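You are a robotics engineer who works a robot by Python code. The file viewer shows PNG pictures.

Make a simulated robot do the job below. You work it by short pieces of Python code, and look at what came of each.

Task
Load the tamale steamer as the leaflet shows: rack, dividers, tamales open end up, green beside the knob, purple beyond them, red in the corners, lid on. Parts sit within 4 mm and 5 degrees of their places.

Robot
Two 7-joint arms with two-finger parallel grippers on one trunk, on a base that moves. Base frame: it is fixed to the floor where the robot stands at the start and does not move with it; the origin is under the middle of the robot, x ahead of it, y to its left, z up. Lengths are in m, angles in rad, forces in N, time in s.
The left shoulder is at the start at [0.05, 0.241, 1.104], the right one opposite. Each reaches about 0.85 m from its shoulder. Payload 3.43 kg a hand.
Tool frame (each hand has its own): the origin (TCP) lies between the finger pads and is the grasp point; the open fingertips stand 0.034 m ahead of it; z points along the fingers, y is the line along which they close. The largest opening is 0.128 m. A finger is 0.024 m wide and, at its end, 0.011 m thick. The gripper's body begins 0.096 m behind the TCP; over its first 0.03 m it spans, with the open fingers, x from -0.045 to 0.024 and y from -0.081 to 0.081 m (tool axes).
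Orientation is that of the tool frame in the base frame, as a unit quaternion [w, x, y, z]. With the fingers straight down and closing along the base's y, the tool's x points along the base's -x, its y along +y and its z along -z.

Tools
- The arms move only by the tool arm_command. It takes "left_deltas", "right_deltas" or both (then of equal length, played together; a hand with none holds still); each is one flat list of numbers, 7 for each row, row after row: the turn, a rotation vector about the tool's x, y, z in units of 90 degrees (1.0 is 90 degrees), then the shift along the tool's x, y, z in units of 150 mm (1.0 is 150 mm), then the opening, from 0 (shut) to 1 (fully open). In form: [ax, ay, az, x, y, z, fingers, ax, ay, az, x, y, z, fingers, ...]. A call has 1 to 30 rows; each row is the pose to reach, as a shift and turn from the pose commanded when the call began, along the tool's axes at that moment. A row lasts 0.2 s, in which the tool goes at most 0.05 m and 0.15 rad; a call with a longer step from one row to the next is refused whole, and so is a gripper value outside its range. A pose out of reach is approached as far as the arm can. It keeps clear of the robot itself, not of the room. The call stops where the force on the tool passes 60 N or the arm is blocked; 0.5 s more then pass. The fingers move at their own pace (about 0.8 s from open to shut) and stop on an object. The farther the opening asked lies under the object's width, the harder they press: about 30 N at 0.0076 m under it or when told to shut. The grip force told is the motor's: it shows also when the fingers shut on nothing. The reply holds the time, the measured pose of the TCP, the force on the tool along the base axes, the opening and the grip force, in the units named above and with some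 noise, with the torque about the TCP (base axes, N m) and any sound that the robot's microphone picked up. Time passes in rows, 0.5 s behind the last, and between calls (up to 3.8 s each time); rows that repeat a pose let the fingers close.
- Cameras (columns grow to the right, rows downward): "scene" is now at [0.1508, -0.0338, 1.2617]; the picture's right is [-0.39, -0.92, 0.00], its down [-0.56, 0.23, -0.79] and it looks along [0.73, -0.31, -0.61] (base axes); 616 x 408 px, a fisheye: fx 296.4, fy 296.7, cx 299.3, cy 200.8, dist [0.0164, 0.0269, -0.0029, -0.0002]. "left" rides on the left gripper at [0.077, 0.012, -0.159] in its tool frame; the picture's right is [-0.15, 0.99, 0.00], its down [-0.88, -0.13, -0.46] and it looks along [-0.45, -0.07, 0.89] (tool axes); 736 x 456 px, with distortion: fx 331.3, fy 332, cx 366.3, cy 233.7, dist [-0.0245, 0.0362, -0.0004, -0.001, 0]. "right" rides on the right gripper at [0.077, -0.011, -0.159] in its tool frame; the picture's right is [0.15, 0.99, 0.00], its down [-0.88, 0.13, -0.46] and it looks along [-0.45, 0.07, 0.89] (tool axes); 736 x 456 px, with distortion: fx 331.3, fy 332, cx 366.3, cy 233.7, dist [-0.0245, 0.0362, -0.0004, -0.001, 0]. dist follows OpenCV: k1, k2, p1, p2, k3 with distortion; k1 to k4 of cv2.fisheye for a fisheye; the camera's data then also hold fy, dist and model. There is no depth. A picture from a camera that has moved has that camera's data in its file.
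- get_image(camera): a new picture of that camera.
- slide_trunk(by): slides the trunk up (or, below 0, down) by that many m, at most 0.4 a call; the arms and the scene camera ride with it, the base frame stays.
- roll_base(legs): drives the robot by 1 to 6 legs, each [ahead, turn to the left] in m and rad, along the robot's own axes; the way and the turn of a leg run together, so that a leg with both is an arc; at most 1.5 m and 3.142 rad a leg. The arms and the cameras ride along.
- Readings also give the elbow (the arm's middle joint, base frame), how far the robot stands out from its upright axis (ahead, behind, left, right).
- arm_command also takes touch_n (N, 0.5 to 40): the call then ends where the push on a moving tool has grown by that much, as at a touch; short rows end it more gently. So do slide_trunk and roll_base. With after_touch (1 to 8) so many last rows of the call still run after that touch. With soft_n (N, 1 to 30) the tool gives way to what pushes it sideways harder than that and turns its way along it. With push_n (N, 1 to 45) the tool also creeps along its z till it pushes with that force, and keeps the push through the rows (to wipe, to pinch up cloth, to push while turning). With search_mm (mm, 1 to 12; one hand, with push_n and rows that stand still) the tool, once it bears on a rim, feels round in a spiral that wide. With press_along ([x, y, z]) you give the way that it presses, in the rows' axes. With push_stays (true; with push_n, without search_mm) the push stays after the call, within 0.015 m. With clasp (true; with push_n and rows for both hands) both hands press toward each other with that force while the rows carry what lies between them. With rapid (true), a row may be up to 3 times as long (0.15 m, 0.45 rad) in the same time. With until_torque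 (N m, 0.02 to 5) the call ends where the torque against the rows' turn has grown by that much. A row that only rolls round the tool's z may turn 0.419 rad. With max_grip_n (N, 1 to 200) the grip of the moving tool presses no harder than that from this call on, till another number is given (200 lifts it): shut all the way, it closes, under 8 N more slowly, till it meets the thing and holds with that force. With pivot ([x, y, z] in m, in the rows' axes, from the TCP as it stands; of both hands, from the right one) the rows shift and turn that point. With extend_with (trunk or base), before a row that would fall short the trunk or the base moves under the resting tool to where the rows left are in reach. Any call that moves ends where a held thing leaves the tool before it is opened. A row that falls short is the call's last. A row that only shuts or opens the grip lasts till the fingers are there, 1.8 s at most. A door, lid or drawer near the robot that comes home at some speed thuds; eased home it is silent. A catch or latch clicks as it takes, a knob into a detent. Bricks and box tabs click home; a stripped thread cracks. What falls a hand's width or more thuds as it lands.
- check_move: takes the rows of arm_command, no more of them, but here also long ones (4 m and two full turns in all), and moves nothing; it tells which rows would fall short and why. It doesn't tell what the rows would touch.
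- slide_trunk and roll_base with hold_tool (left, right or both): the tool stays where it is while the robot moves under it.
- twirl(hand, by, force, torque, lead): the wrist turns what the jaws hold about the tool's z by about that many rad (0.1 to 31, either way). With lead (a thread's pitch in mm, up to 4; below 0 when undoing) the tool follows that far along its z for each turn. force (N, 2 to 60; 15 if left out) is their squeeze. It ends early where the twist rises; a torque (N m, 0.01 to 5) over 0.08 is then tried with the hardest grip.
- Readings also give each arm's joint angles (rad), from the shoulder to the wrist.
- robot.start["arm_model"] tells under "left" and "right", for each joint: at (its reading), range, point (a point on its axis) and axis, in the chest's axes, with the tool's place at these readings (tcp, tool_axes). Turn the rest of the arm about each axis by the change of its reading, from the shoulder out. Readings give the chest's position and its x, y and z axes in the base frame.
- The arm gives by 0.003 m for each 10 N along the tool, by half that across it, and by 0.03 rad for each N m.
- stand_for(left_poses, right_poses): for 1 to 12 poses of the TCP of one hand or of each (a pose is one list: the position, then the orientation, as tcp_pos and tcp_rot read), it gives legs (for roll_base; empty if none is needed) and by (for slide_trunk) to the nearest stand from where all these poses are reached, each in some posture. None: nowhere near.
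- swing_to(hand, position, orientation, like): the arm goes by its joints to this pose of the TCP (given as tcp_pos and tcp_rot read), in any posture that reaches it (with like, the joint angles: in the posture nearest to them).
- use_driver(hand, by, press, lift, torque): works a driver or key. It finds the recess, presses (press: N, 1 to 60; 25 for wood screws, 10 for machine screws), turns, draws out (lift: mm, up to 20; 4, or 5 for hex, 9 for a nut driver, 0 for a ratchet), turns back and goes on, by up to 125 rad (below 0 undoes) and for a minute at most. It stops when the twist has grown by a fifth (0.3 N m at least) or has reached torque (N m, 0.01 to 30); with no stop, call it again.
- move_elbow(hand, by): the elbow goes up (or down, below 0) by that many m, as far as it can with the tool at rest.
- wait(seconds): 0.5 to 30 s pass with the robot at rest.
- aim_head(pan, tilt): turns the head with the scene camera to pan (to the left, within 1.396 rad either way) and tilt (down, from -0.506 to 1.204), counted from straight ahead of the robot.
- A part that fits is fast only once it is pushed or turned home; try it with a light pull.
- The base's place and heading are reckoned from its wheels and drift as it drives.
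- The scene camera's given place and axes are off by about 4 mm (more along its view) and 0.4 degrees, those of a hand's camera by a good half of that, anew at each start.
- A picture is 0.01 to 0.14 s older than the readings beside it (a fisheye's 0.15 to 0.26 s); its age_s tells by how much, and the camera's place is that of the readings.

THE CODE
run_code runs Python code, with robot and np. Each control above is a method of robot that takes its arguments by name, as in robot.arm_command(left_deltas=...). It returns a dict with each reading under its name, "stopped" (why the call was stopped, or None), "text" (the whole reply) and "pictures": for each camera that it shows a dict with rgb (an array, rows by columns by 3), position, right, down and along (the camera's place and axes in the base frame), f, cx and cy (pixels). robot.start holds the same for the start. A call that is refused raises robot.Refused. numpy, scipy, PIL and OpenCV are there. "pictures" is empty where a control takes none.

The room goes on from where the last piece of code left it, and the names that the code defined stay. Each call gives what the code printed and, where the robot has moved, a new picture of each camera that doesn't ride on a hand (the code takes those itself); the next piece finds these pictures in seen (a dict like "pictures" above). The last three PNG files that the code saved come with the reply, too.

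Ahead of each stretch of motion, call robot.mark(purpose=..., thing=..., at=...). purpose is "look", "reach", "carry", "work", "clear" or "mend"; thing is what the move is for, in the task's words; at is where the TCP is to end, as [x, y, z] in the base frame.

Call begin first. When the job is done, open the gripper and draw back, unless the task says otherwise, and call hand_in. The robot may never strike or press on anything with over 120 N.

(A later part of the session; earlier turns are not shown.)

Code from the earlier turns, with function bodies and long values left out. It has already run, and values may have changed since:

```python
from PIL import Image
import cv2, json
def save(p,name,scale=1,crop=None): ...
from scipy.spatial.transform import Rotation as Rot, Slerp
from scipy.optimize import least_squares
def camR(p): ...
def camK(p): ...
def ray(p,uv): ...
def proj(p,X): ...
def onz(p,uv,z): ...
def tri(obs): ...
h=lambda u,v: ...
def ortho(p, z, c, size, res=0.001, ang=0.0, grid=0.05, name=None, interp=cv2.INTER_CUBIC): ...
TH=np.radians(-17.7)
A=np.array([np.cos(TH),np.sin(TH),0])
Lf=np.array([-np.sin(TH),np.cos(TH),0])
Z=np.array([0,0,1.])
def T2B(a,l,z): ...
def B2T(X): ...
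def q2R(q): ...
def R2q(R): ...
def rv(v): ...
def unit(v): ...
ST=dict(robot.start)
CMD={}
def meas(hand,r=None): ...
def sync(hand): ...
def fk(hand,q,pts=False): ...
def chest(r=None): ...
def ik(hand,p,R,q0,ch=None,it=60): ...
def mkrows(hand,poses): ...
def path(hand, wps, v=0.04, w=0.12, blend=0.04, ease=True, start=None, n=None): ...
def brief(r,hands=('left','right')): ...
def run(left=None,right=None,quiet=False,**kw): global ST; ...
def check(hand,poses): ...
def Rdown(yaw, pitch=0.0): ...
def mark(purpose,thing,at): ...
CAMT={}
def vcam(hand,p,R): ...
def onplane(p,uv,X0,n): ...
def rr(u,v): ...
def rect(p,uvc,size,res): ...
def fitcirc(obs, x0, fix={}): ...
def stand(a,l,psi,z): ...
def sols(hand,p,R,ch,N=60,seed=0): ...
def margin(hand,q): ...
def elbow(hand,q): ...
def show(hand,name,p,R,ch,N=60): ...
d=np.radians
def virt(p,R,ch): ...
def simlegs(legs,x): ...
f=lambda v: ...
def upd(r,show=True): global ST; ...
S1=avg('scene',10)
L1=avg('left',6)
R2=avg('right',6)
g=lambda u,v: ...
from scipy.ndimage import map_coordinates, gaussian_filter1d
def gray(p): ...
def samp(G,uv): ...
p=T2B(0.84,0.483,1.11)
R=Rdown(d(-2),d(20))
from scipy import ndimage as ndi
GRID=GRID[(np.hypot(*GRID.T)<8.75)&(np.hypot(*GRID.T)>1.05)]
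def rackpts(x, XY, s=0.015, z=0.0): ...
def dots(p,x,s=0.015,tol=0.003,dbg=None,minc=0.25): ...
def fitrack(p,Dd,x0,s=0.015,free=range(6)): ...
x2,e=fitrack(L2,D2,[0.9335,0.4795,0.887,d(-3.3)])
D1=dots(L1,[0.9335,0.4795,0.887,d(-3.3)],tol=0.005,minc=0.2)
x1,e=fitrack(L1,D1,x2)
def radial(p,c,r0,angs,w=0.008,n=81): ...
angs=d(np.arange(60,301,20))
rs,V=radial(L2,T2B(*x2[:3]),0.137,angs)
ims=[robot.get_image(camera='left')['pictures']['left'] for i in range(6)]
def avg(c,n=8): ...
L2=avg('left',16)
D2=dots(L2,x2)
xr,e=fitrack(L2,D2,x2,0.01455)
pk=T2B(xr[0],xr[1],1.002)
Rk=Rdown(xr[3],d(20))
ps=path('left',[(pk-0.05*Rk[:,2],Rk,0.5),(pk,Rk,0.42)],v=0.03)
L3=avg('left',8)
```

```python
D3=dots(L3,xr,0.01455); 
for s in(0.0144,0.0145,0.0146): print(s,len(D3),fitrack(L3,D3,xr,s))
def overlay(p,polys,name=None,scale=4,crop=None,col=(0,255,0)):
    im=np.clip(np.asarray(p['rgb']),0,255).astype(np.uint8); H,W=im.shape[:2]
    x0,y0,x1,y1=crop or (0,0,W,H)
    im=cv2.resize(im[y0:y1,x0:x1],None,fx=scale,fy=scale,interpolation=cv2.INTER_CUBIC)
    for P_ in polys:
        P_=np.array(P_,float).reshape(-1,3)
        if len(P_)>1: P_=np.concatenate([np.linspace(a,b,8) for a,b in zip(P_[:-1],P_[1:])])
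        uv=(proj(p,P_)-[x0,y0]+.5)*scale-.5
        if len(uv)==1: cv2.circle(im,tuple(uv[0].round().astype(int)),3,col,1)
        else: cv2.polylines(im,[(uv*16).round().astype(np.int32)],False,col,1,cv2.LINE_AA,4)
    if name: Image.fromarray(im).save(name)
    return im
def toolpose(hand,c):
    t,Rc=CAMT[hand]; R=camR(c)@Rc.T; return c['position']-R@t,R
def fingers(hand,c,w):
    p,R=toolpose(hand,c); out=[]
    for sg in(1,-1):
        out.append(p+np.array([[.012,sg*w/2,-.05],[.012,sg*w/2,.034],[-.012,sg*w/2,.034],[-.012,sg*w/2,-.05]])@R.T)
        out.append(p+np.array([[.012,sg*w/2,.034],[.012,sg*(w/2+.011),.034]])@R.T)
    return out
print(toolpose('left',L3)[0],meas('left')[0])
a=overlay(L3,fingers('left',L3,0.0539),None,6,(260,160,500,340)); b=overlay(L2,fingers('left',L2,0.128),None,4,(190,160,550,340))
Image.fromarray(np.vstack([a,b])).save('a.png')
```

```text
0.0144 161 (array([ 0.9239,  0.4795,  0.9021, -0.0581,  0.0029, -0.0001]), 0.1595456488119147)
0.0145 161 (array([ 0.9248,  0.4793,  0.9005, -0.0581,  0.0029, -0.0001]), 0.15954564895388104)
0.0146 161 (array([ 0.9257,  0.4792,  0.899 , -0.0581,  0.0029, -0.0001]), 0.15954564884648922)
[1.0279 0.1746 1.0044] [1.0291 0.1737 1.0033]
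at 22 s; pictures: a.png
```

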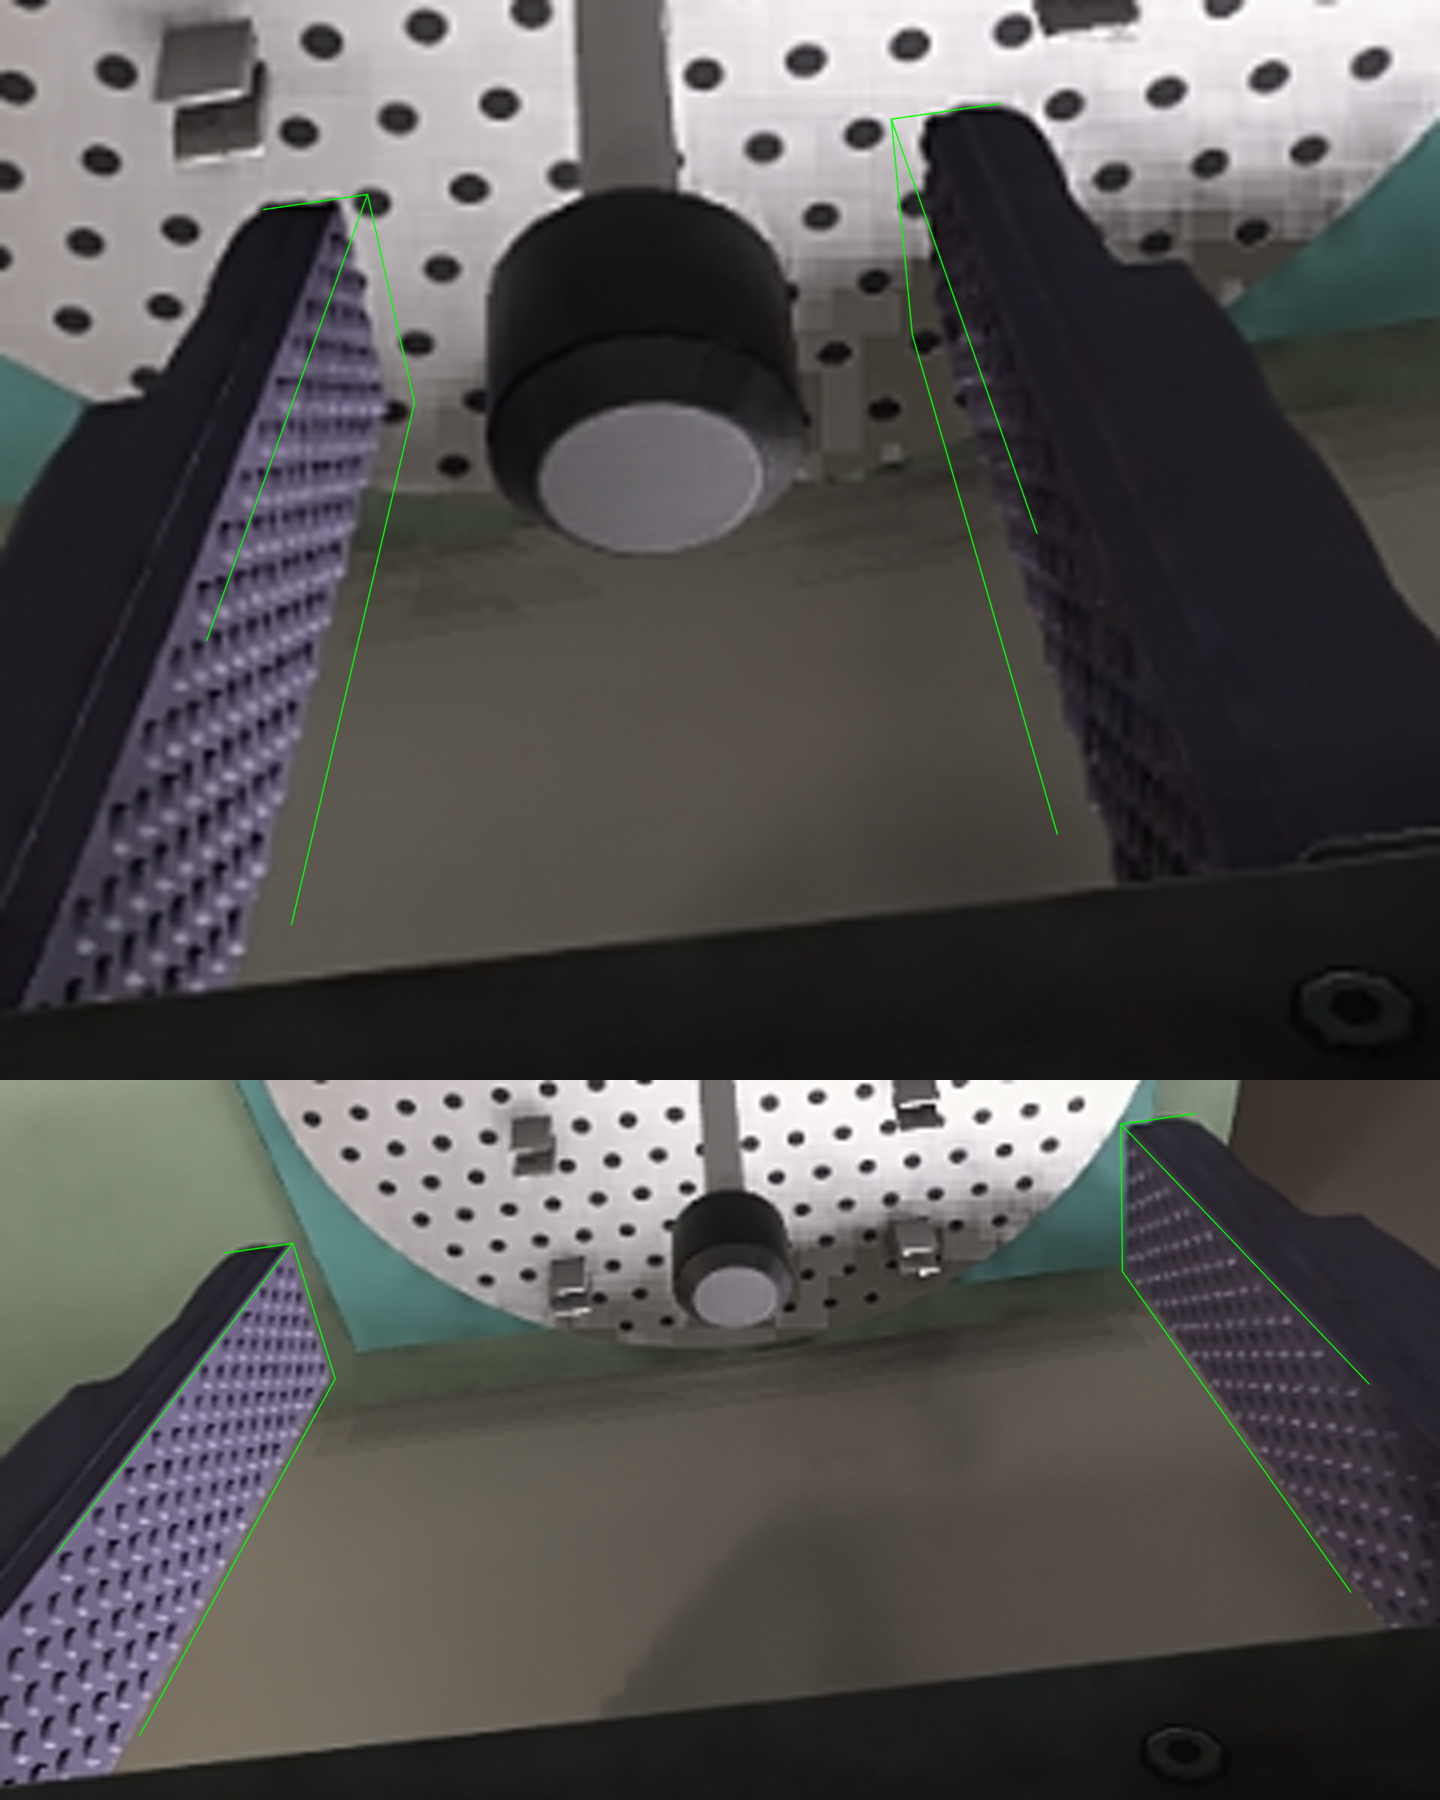

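```python
SP=0.0145
def grip(hand,gv,**kw):
    p,R,_=CMD[hand]; return run(**{hand:[(p,R,gv)]},**kw)
grip('left',0.0)
POT=T2B(0.638,0.110,0); PYAW=d(-0.5)
Rp=Rdown(PYAW,d(20)); pp=POT+Z*1.195
mark('carry','rack',POT+Z*1.0)
ps=path('left',[(pk+Z*0.05,Rk,0),(pk+Z*0.125-A*0.015,Rk,0),(T2B(0.82,0.36,1.2),Rp,0),(pp,Rp,0)],v=0.03,blend=0.04)
print(len(ps),check('left',ps))
r=run(left=ps)
L4=avg('left',8); save(L4,'a.png',2)
```

```text
t=22.7 stopped=None
 left T=[0.9276 0.4783 1.0033] err=[ 2.3 -1.7  1.3] mm [-0.12 -0.05 -0.15] deg F=[-0.2  0.3  2. ] Tq=[0.   0.06 0.01] w=0.028 gf=30.0 q=[1.756, 0.674, -2.011, 0.737, 1.843, -1.122, 0.195]
  left_mean force: [0.18, -0.1, 0.63] | right_mean force: [0.07, 0.25, -0.15] | left joints allow a turn about the tool's z of: [3.142, -2.793]
22 every row is in reach
t=27.5 stopped=None
 left T=[0.64   0.1094 1.1963] err=[ 2.  -0.6  1.3] mm [-0.16 -0.09 -0.06] deg F=[ 0.1 -0.6 -4.2] Tq=[ 0.   -0.01  0.  ] w=0.028 gf=30.2 q=[2.346, 0.187, -1.89, 1.522, 1.99, -1.445, 1.429]
  left joints allow a turn about the tool's z of: [4.363, -1.92]
at 27 s; pictures: scene, a.png
```

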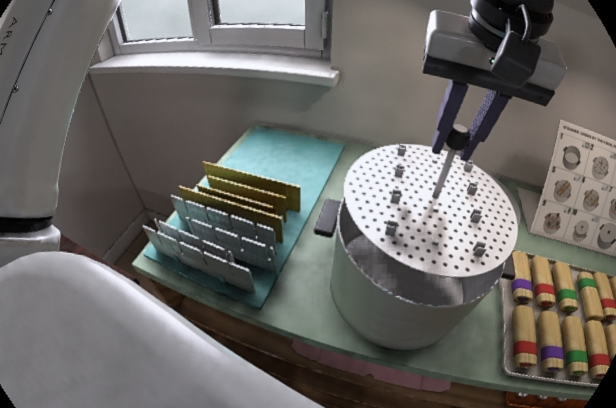

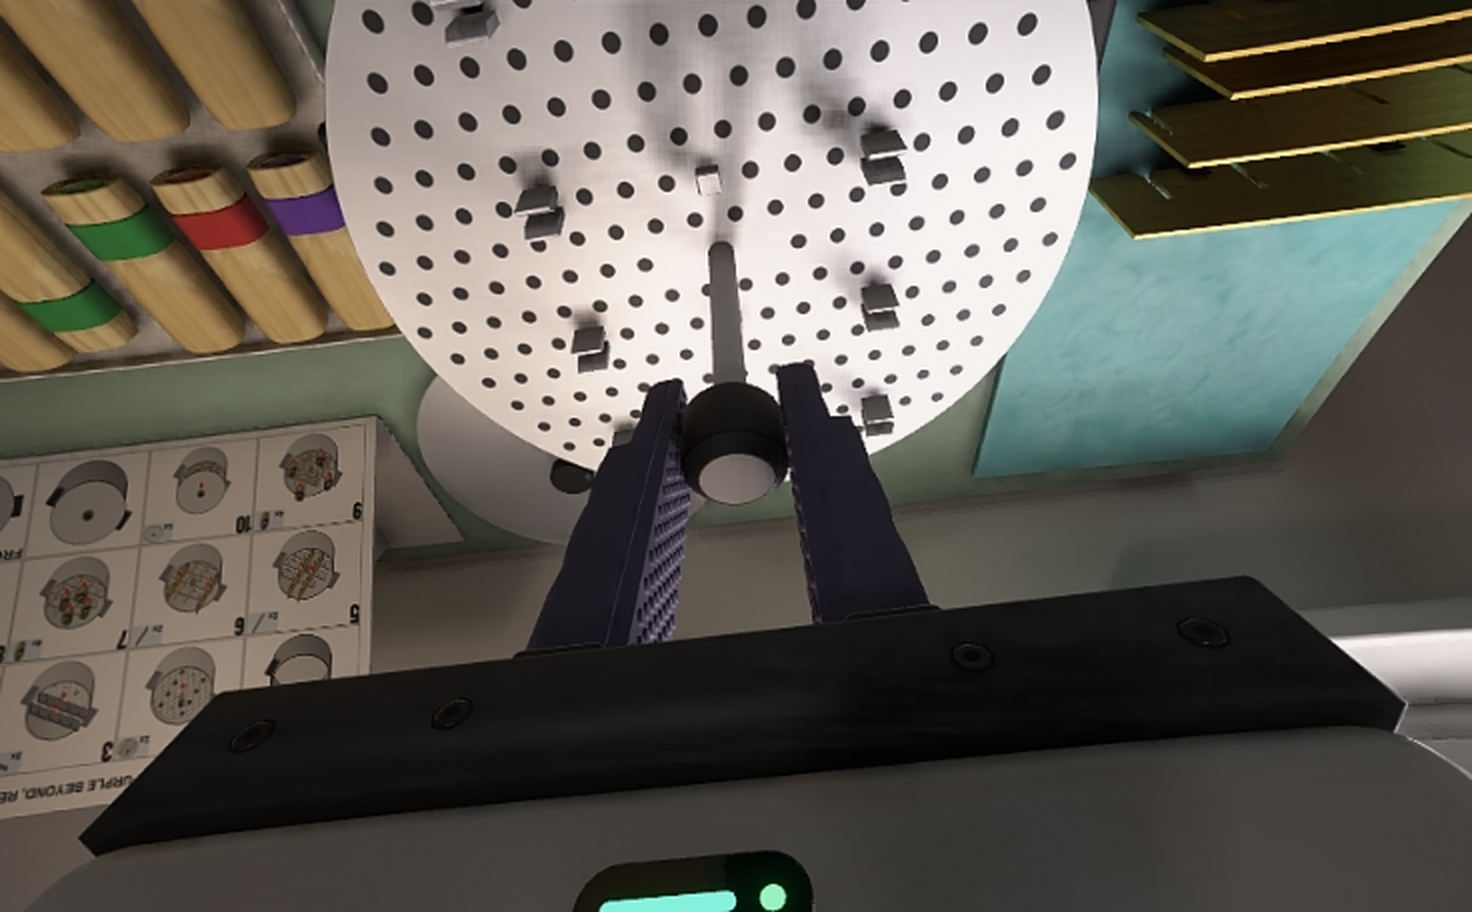

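```python
S2=avg('scene',12)
D4=dots(L4,[0.638,0.110,1.093,PYAW],SP); x4,e=fitrack(L4,D4,[0.638,0.110,1.093,PYAW],SP); print('rack by hand cam',len(D4),x4[:3],np.degrees(x4[3:]),e)
def ridge(p,c,r0,angs,w=0.007,mode='max'):
    rs,V=radial(p,c,r0,angs,w,141); out=[]
    for t,v in zip(angs,V):
        if mode=='max':
            base=max(v[:15].mean(),v[-15:].mean()); 
            if v.max()-base<25: continue
            ww=np.clip(v-(base+v.max())/2,0,None); r=(ww*rs).sum()/ww.sum()
        else:
            gr=np.gradient(gaussian_filter1d(v,3))*(1 if mode=='rise' else -1)
            if gr.max()<0.4: continue
            r=rs[np.argmax(gr)]
        out.append(proj(p,c+r*(np.cos(t)*A+np.sin(t)*Lf)))
    return np.array(out)
angs=d(np.arange(0,360,5))
c=T2B(0.637,0.111,1.033)
eL=ridge(L1,c,0.1375,angs); eS=ridge(S1,c,0.1375,angs); eR=ridge(R2,c,0.1375,d(np.arange(60,290,5)))
print(len(eL),len(eS),len(eR))
for nm,obs in[('L+S',[(L1,eL),(S1,eS)]),('L+R',[(L1,eL),(R2,eR)])]:
    x,e=fitcirc(obs,[c[0],c[1],1.033,0.1375]); print(nm,B2T(x[:3]),x[3],e)
for z in(1.025,1.03,1.035,1.04):
    for nm,obs in[('L',[(L1,eL)]),('S',[(S1,eS)]),('R',[(R2,eR)])]:
        x,e=fitcirc(obs,[c[0],c[1],z,0.1375],{2:z}); print(z,nm,B2T(x[:3]),round(x[3],4),round(e,2))
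bot=[(230+(u+.5)/6-.5,45+(v+.5)/6-.5) for u,v in[(258,500),(290,355),(400,195),(560,103),(1040,290),(1100,420),(1116,540),(1085,705),(990,845),(850,940),(710,964),(560,940),(420,855),(320,740),(272,620)]]
x,e=fitcirc([(L1,bot)],[c[0],c[1],0.86,0.136],{2:0.86}); print('bottom',B2T(x[:3]),x[3],e)
ek=ridge(S2,T2B(*x4[:3]),0.1327,d(np.r_[np.arange(40,330,5)]),0.008,'fall')
x,e=fitcirc([(S2,ek)],np.r_[T2B(*x4[:3]),0.1327],{2:x4[2]}); print('rack by scene',len(ek),B2T(x[:3]),x[3],e)
x,e=fitcirc([(S2,ek)],np.r_[T2B(*x4[:3]),0.1327],{3:0.1327}); print('rack by scene',len(ek),B2T(x[:3]),x[3],e)
save(S2,'a.png',6,(310,110,540,330))
```

```text
rack by hand cam 156 [0.638  0.1113 1.0915] [-0.508   0.0754 -0.1021] 0.14595330082786973
56 54 22
L+S [0.6369 0.1111 1.0322] 0.13810396398196284 0.5942211862643996
L+R [0.6369 0.1116 1.0343] 0.13794206096214076 0.2980613130310283
1.025 L [0.6388 0.11   1.025 ] 0.1407 0.18
1.025 S [0.6446 0.1082 1.025 ] 0.1401 0.35
1.025 R [0.6443 0.1187 1.025 ] 0.1407 0.18
1.03 L [0.6377 0.1109 1.03  ] 0.1393 0.18
1.03 S [0.6396 0.1096 1.03  ] 0.138 0.35
1.03 R [0.6405 0.1148 1.03  ] 0.1391 0.18
1.035 L [0.6365 0.1118 1.035 ] 0.1378 0.18
1.035 S [0.6346 0.111  1.035 ] 0.1359 0.35
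1.035 R [0.6367 0.1109 1.035 ] 0.1375 0.18
1.04 L [0.6354 0.1128 1.04  ] 0.1364 0.18
1.04 S [0.6297 0.1125 1.04  ] 0.1338 0.35
1.04 R [0.6329 0.107  1.04  ] 0.136 0.18
bottom [0.6361 0.1122 0.86  ] 0.137334127775067 0.24937233254530375
rack by scene 58 [0.6379 0.1145 1.0915] 0.13072374559270772 0.24578770955401597
rack by scene 58 [0.6429 0.1132 1.0875] 0.1327 0.24578779524363764
at 27 s; pictures: a.png
```

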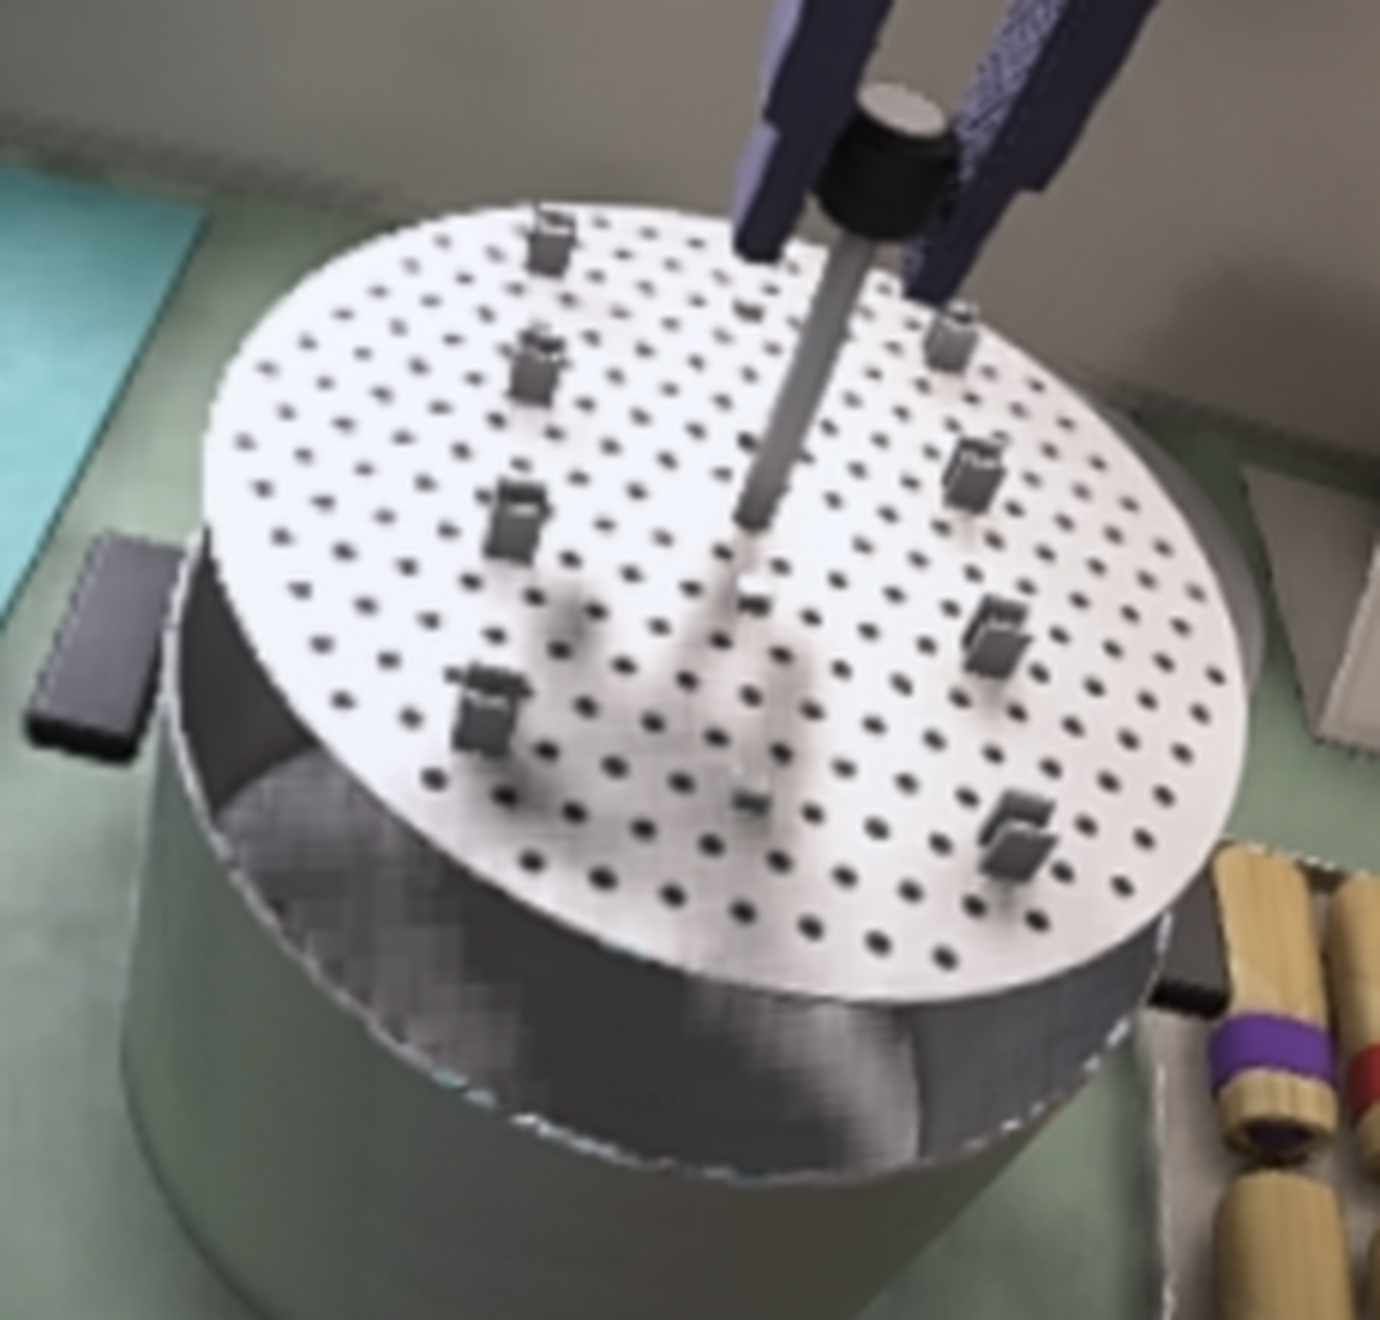

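```python
POT=T2B(0.6367,0.1116,0)
p=CMD['left'][0]+T2B(-0.0013,-0.0005,-0.050)
r=run(left=path('left',[(p,Rp,0)],v=0.02))
L5=avg('left',8); S3=avg('scene',8)
D5=dots(L5,[0.6367,0.1108,1.0415,PYAW],SP); x5,e=fitrack(L5,D5,[0.638,0.110,1.043,PYAW],SP); print('rack by hand cam',len(D5),x5[:3],np.degrees(x5[3:]),e)
def circ(c,r,n=72): t=np.linspace(0,2*np.pi,n); return c+r*np.c_[np.cos(t),np.sin(t),0*t]
overlay(L5,[circ(POT+Z*1.034,0.138)],'a.png',3,(120,0,600,260)); save(S3,'b.png',5,(310,130,540,330))
```

```text
t=28.7 stopped=None
 left T=[0.638  0.1092 1.1451] err=[ 1.3 -0.3  0.1] mm [-0.14 -0.09 -0.17] deg F=[-0.4  0.6 -3.6] Tq=[-0.    0.01  0.01] w=0.028 gf=30.1 q=[2.295, 0.188, -1.941, 1.62, 1.925, -1.344, 1.511]
  left joints allow a turn about the tool's z of: [4.538, -1.92]
rack by hand cam 157 [0.6356 0.1109 1.0421] [-0.5613  0.1518 -0.0119] 0.14518239828600088
at 29 s; pictures: scene, a.png, b.png
```

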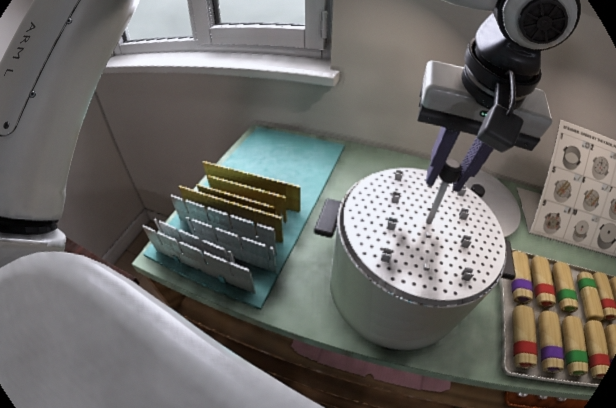

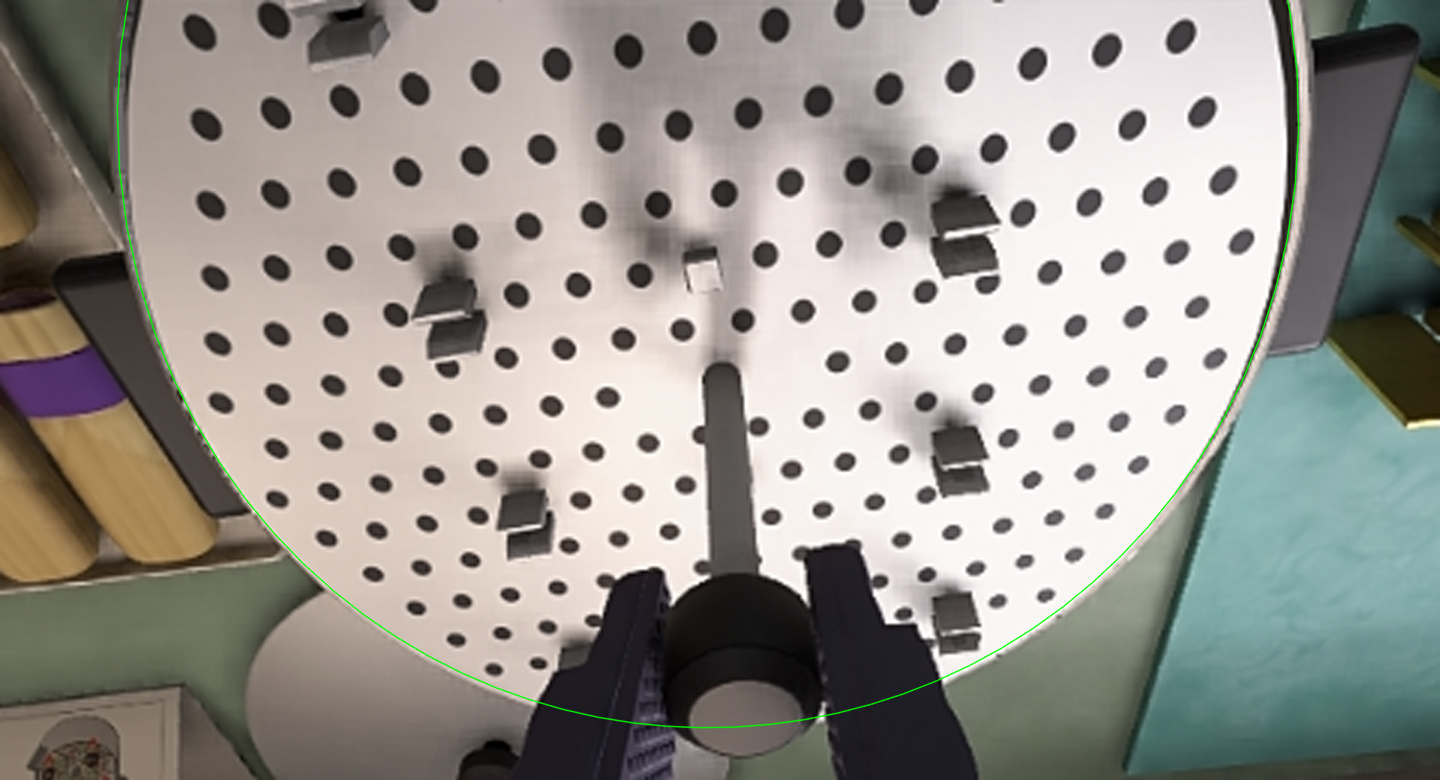

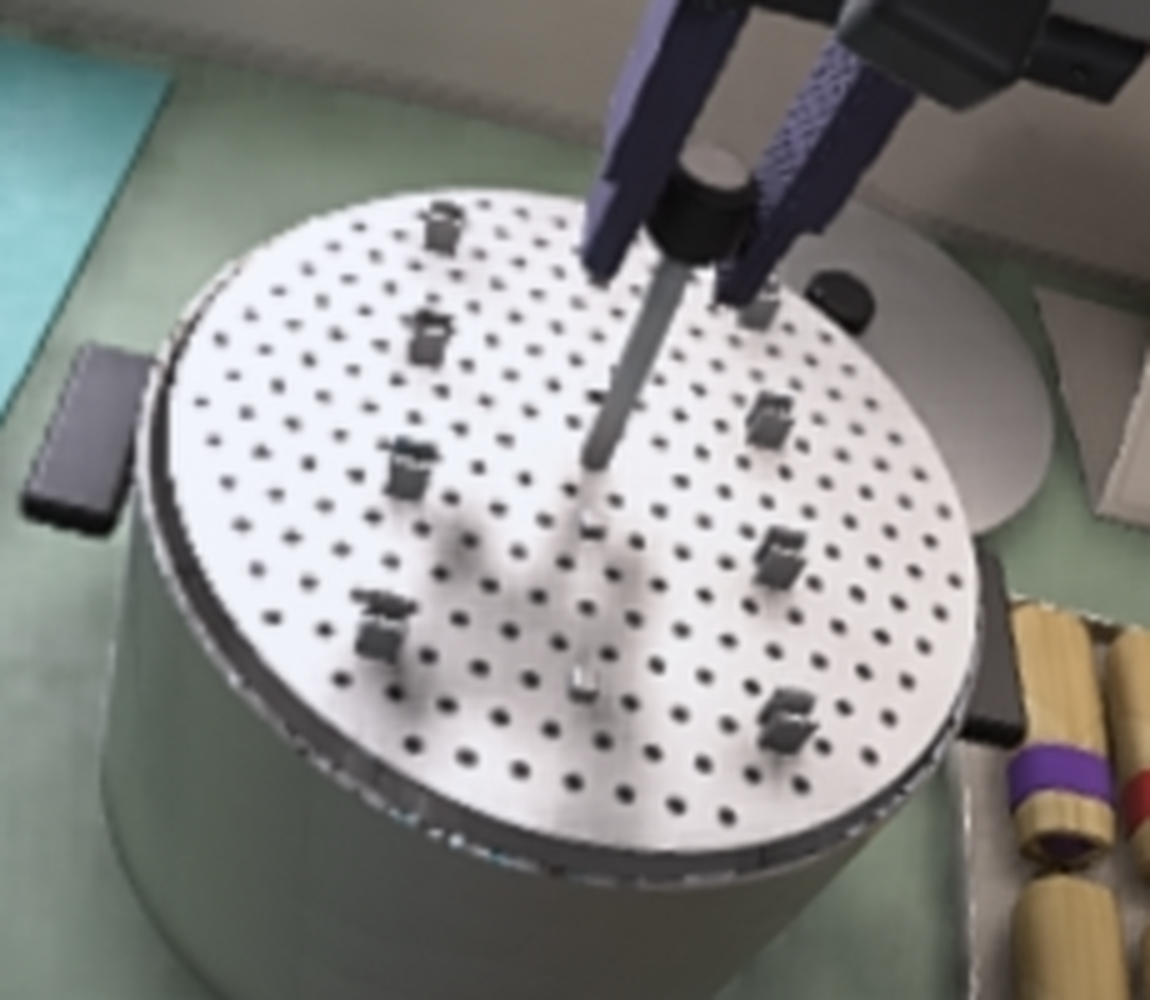

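```python
p=CMD['left'][0]+T2B(0.0007,0.0012,0)
ps=path('left',[(p-Z*0.008,Rp,0),(p-Z*0.128,Rp,0)],v=0.016,blend=0.002)
r=run(left=ps)
if not r['stopped']:
    r=run(left=path('left',[(p-Z*0.16,Rp,0)],v=0.004,ease=False),touch_n=3)
L6=avg('left',8)
D6=dots(L6,[0.6363,0.1121,meas('left')[0][2]-0.103,PYAW],SP); x6,e=fitrack(L6,D6,[0.638,0.110,0.9,PYAW],SP); print('rack by hand cam',len(D6),x6[:3],np.degrees(x6[3:]),e)
save(L6,'a.png',2)
```

```text
t=31.2 stopped=None
 left T=[0.6395 0.1102 1.0187] err=[ 2.1 -0.5  1.7] mm [-0.14 -0.09 -0.17] deg F=[ 0.5  0.7 -3.4] Tq=[ 0.04  0.01 -0.01] w=0.028 gf=30.2 q=[2.121, 0.141, -2.1, 1.745, 1.702, -1.121, 1.714]
  left joints allow a turn about the tool's z of: [4.712, -1.571]
t=33.2 stopped=stopped in row 8 (left hand): the force on the tool changed by as much as was asked; the commanded pose now lies on the row's line, as far along as the tool got
 left T=[0.6393 0.1099 0.9984] err=[ 1.9 -0.8 13.4] mm [-0.03 -0.07 -0.15] deg F=[ 0.1 -0.4 -2.6] Tq=[ 0.07 -0.07  0.01] w=0.028 gf=29.8 q=[2.082, 0.131, -2.121, 1.745, 1.656, -1.096, 1.745]
  left joints allow a turn about the tool's z of: [4.712, -1.222] | stopped in row 8 (left hand): the force on the tool changed by as much as was asked; the commanded pose now lies on the row's line, as far along as the tool got
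rack by hand cam 155 [0.6382 0.111  0.8938] [-0.6069  0.0716 -0.0099] 0.11234491171958061
at 33 s; pictures: scene, a.png
```

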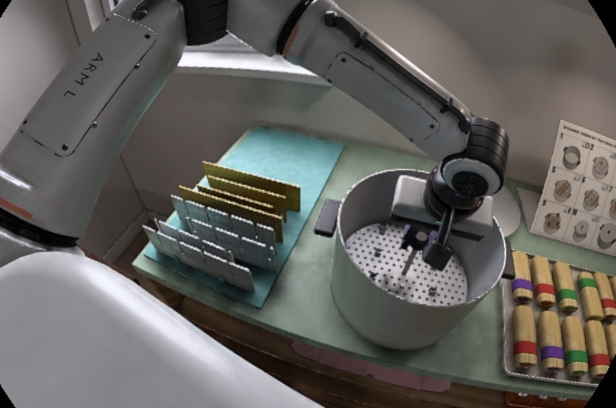

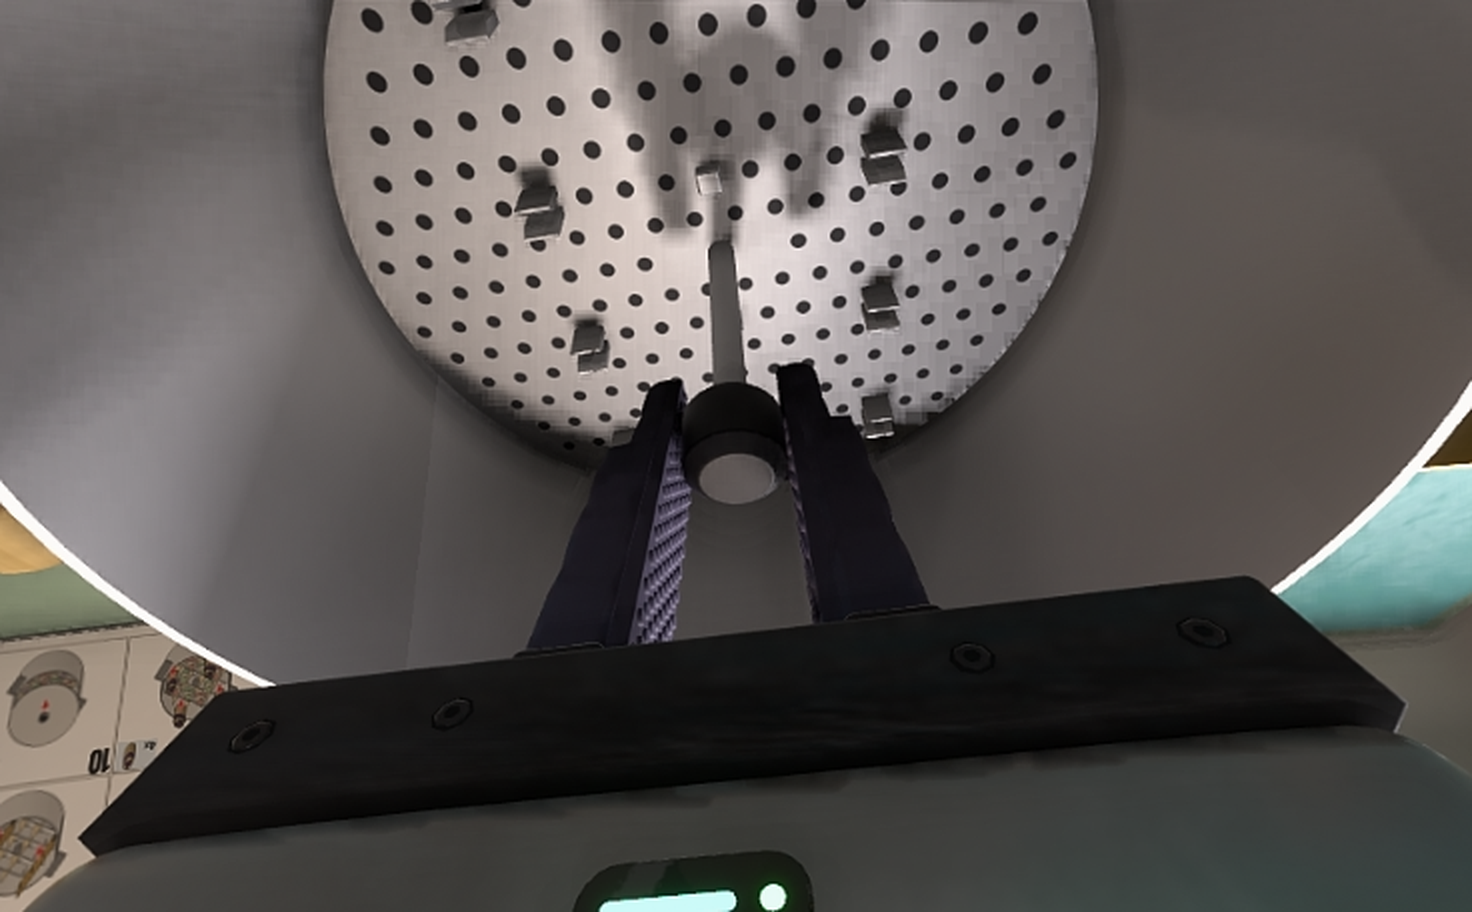

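```python
for Lx,xx in((L6,x6),(L5,x5)):
    c=T2B(0.637,0.112,1.035)
    angs=d(np.arange(-180,180,1.0)); uv=proj(Lx,c+0.138*(np.outer(np.cos(angs),A)+np.outer(np.sin(angs),Lf)))
    if Lx is L6: ok=((uv[:,0]>6)&(uv[:,0]<120)|(uv[:,0]>650)&(uv[:,0]<728))&(uv[:,1]>0)&(uv[:,1]<335)&(abs(angs)<1.7)
    else: ok=(uv[:,1]>4)&(uv[:,1]<75)&((uv[:,0]<200)|(uv[:,0]>500))
    if Lx is L6:
        e6=ridge(Lx,c,0.138,angs[ok],0.007)
        for z in(1.033,1.035,1.037):
            x,e=fitcirc([(Lx,e6)],[c[0],c[1],z,0.138],{2:z}); print(len(e6),z,B2T(x[:3]),x[3],e,'rack-pot',xx[:2]-B2T(x[:3])[:2])
overlay(L6,[circ(T2B(0.6365,0.1121,0.853),0.137),circ(T2B(0.6365,0.1121,1.035),0.138)],'a.png',2)
;
```

```text
Traceback (most recent call last):
  File "code26", line 12
    ;
    ^
SyntaxError: invalid syntax
at 33 s; pictures: none, as the robot has not moved
```

```python
c=T2B(0.637,0.112,1.035)
angs=d(np.arange(-100,100,1.0)); uv=proj(L6,c+0.138*(np.outer(np.cos(angs),A)+np.outer(np.sin(angs),Lf)))
ok=((uv[:,0]>10)&(uv[:,0]<115)|(uv[:,0]>655)&(uv[:,0]<724))&(uv[:,1]>0)&(uv[:,1]<330)
e6=ridge(L6,c,0.138,angs[ok],0.007)
for z in(1.033,1.035,1.037):
    x,e=fitcirc([(L6,e6)],[c[0],c[1],z,0.138],{2:z}); print(len(e6),z,B2T(x[:3]),x[3],e,'rack-pot',x6[:2]-B2T(x[:3])[:2])
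_=overlay(L6,[circ(T2B(0.6365,0.1121,0.853),0.137),circ(T2B(0.6365,0.1121,1.035),0.138)],'a.png',2)
```

```text
35 1.033 [0.6407 0.1111 1.033 ] 0.1410604090406071 0.12879005608825272 rack-pot [-0.0026 -0.0001]
35 1.035 [0.6378 0.1114 1.035 ] 0.13783617116723962 0.12878905681093908 rack-pot [ 0.0003 -0.0004]
35 1.037 [0.6349 0.1117 1.037 ] 0.13461193309011546 0.12878800893742348 rack-pot [ 0.0033 -0.0007]
at 33 s; pictures: a.png
```

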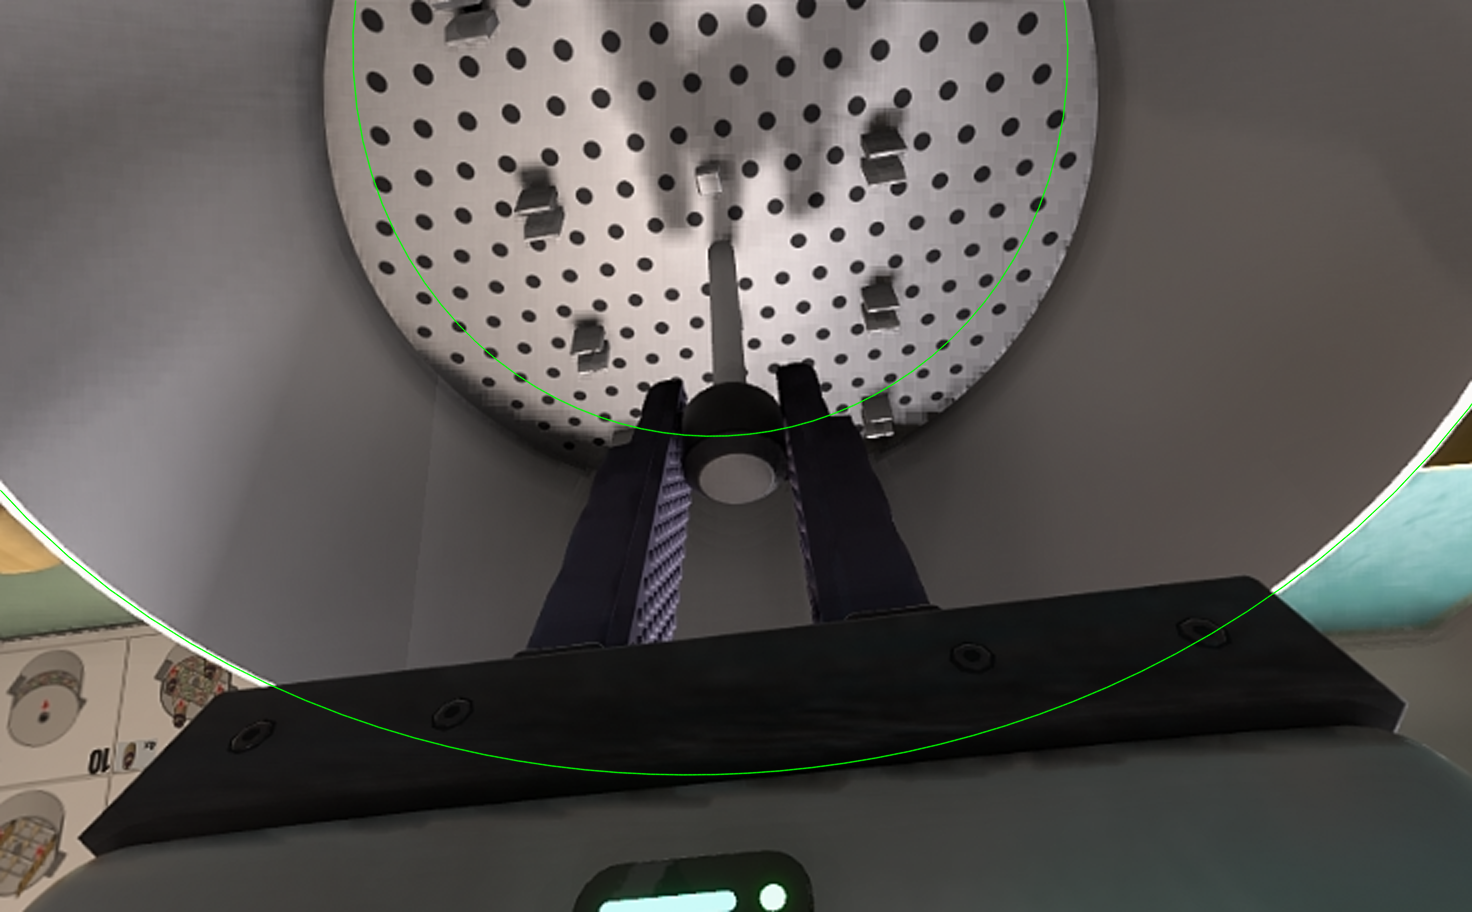

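```python
a=ortho(L1,0.94,T2B(0.65,0.49,0),(0.36,0.3),0.0003,TH,0.02); b=ortho(S1,0.94,T2B(0.65,0.49,0),(0.36,0.3),0.0003,TH,0.02)
Image.fromarray(a).save('a.png'); Image.fromarray(b).save('b.png')
_=ortho(L4,0.94,T2B(0.65,0.49,0),(0.36,0.3),0.0003,TH,0.02,'c.png')
```

```text
at 33 s; pictures: a.png, b.png, c.png
```

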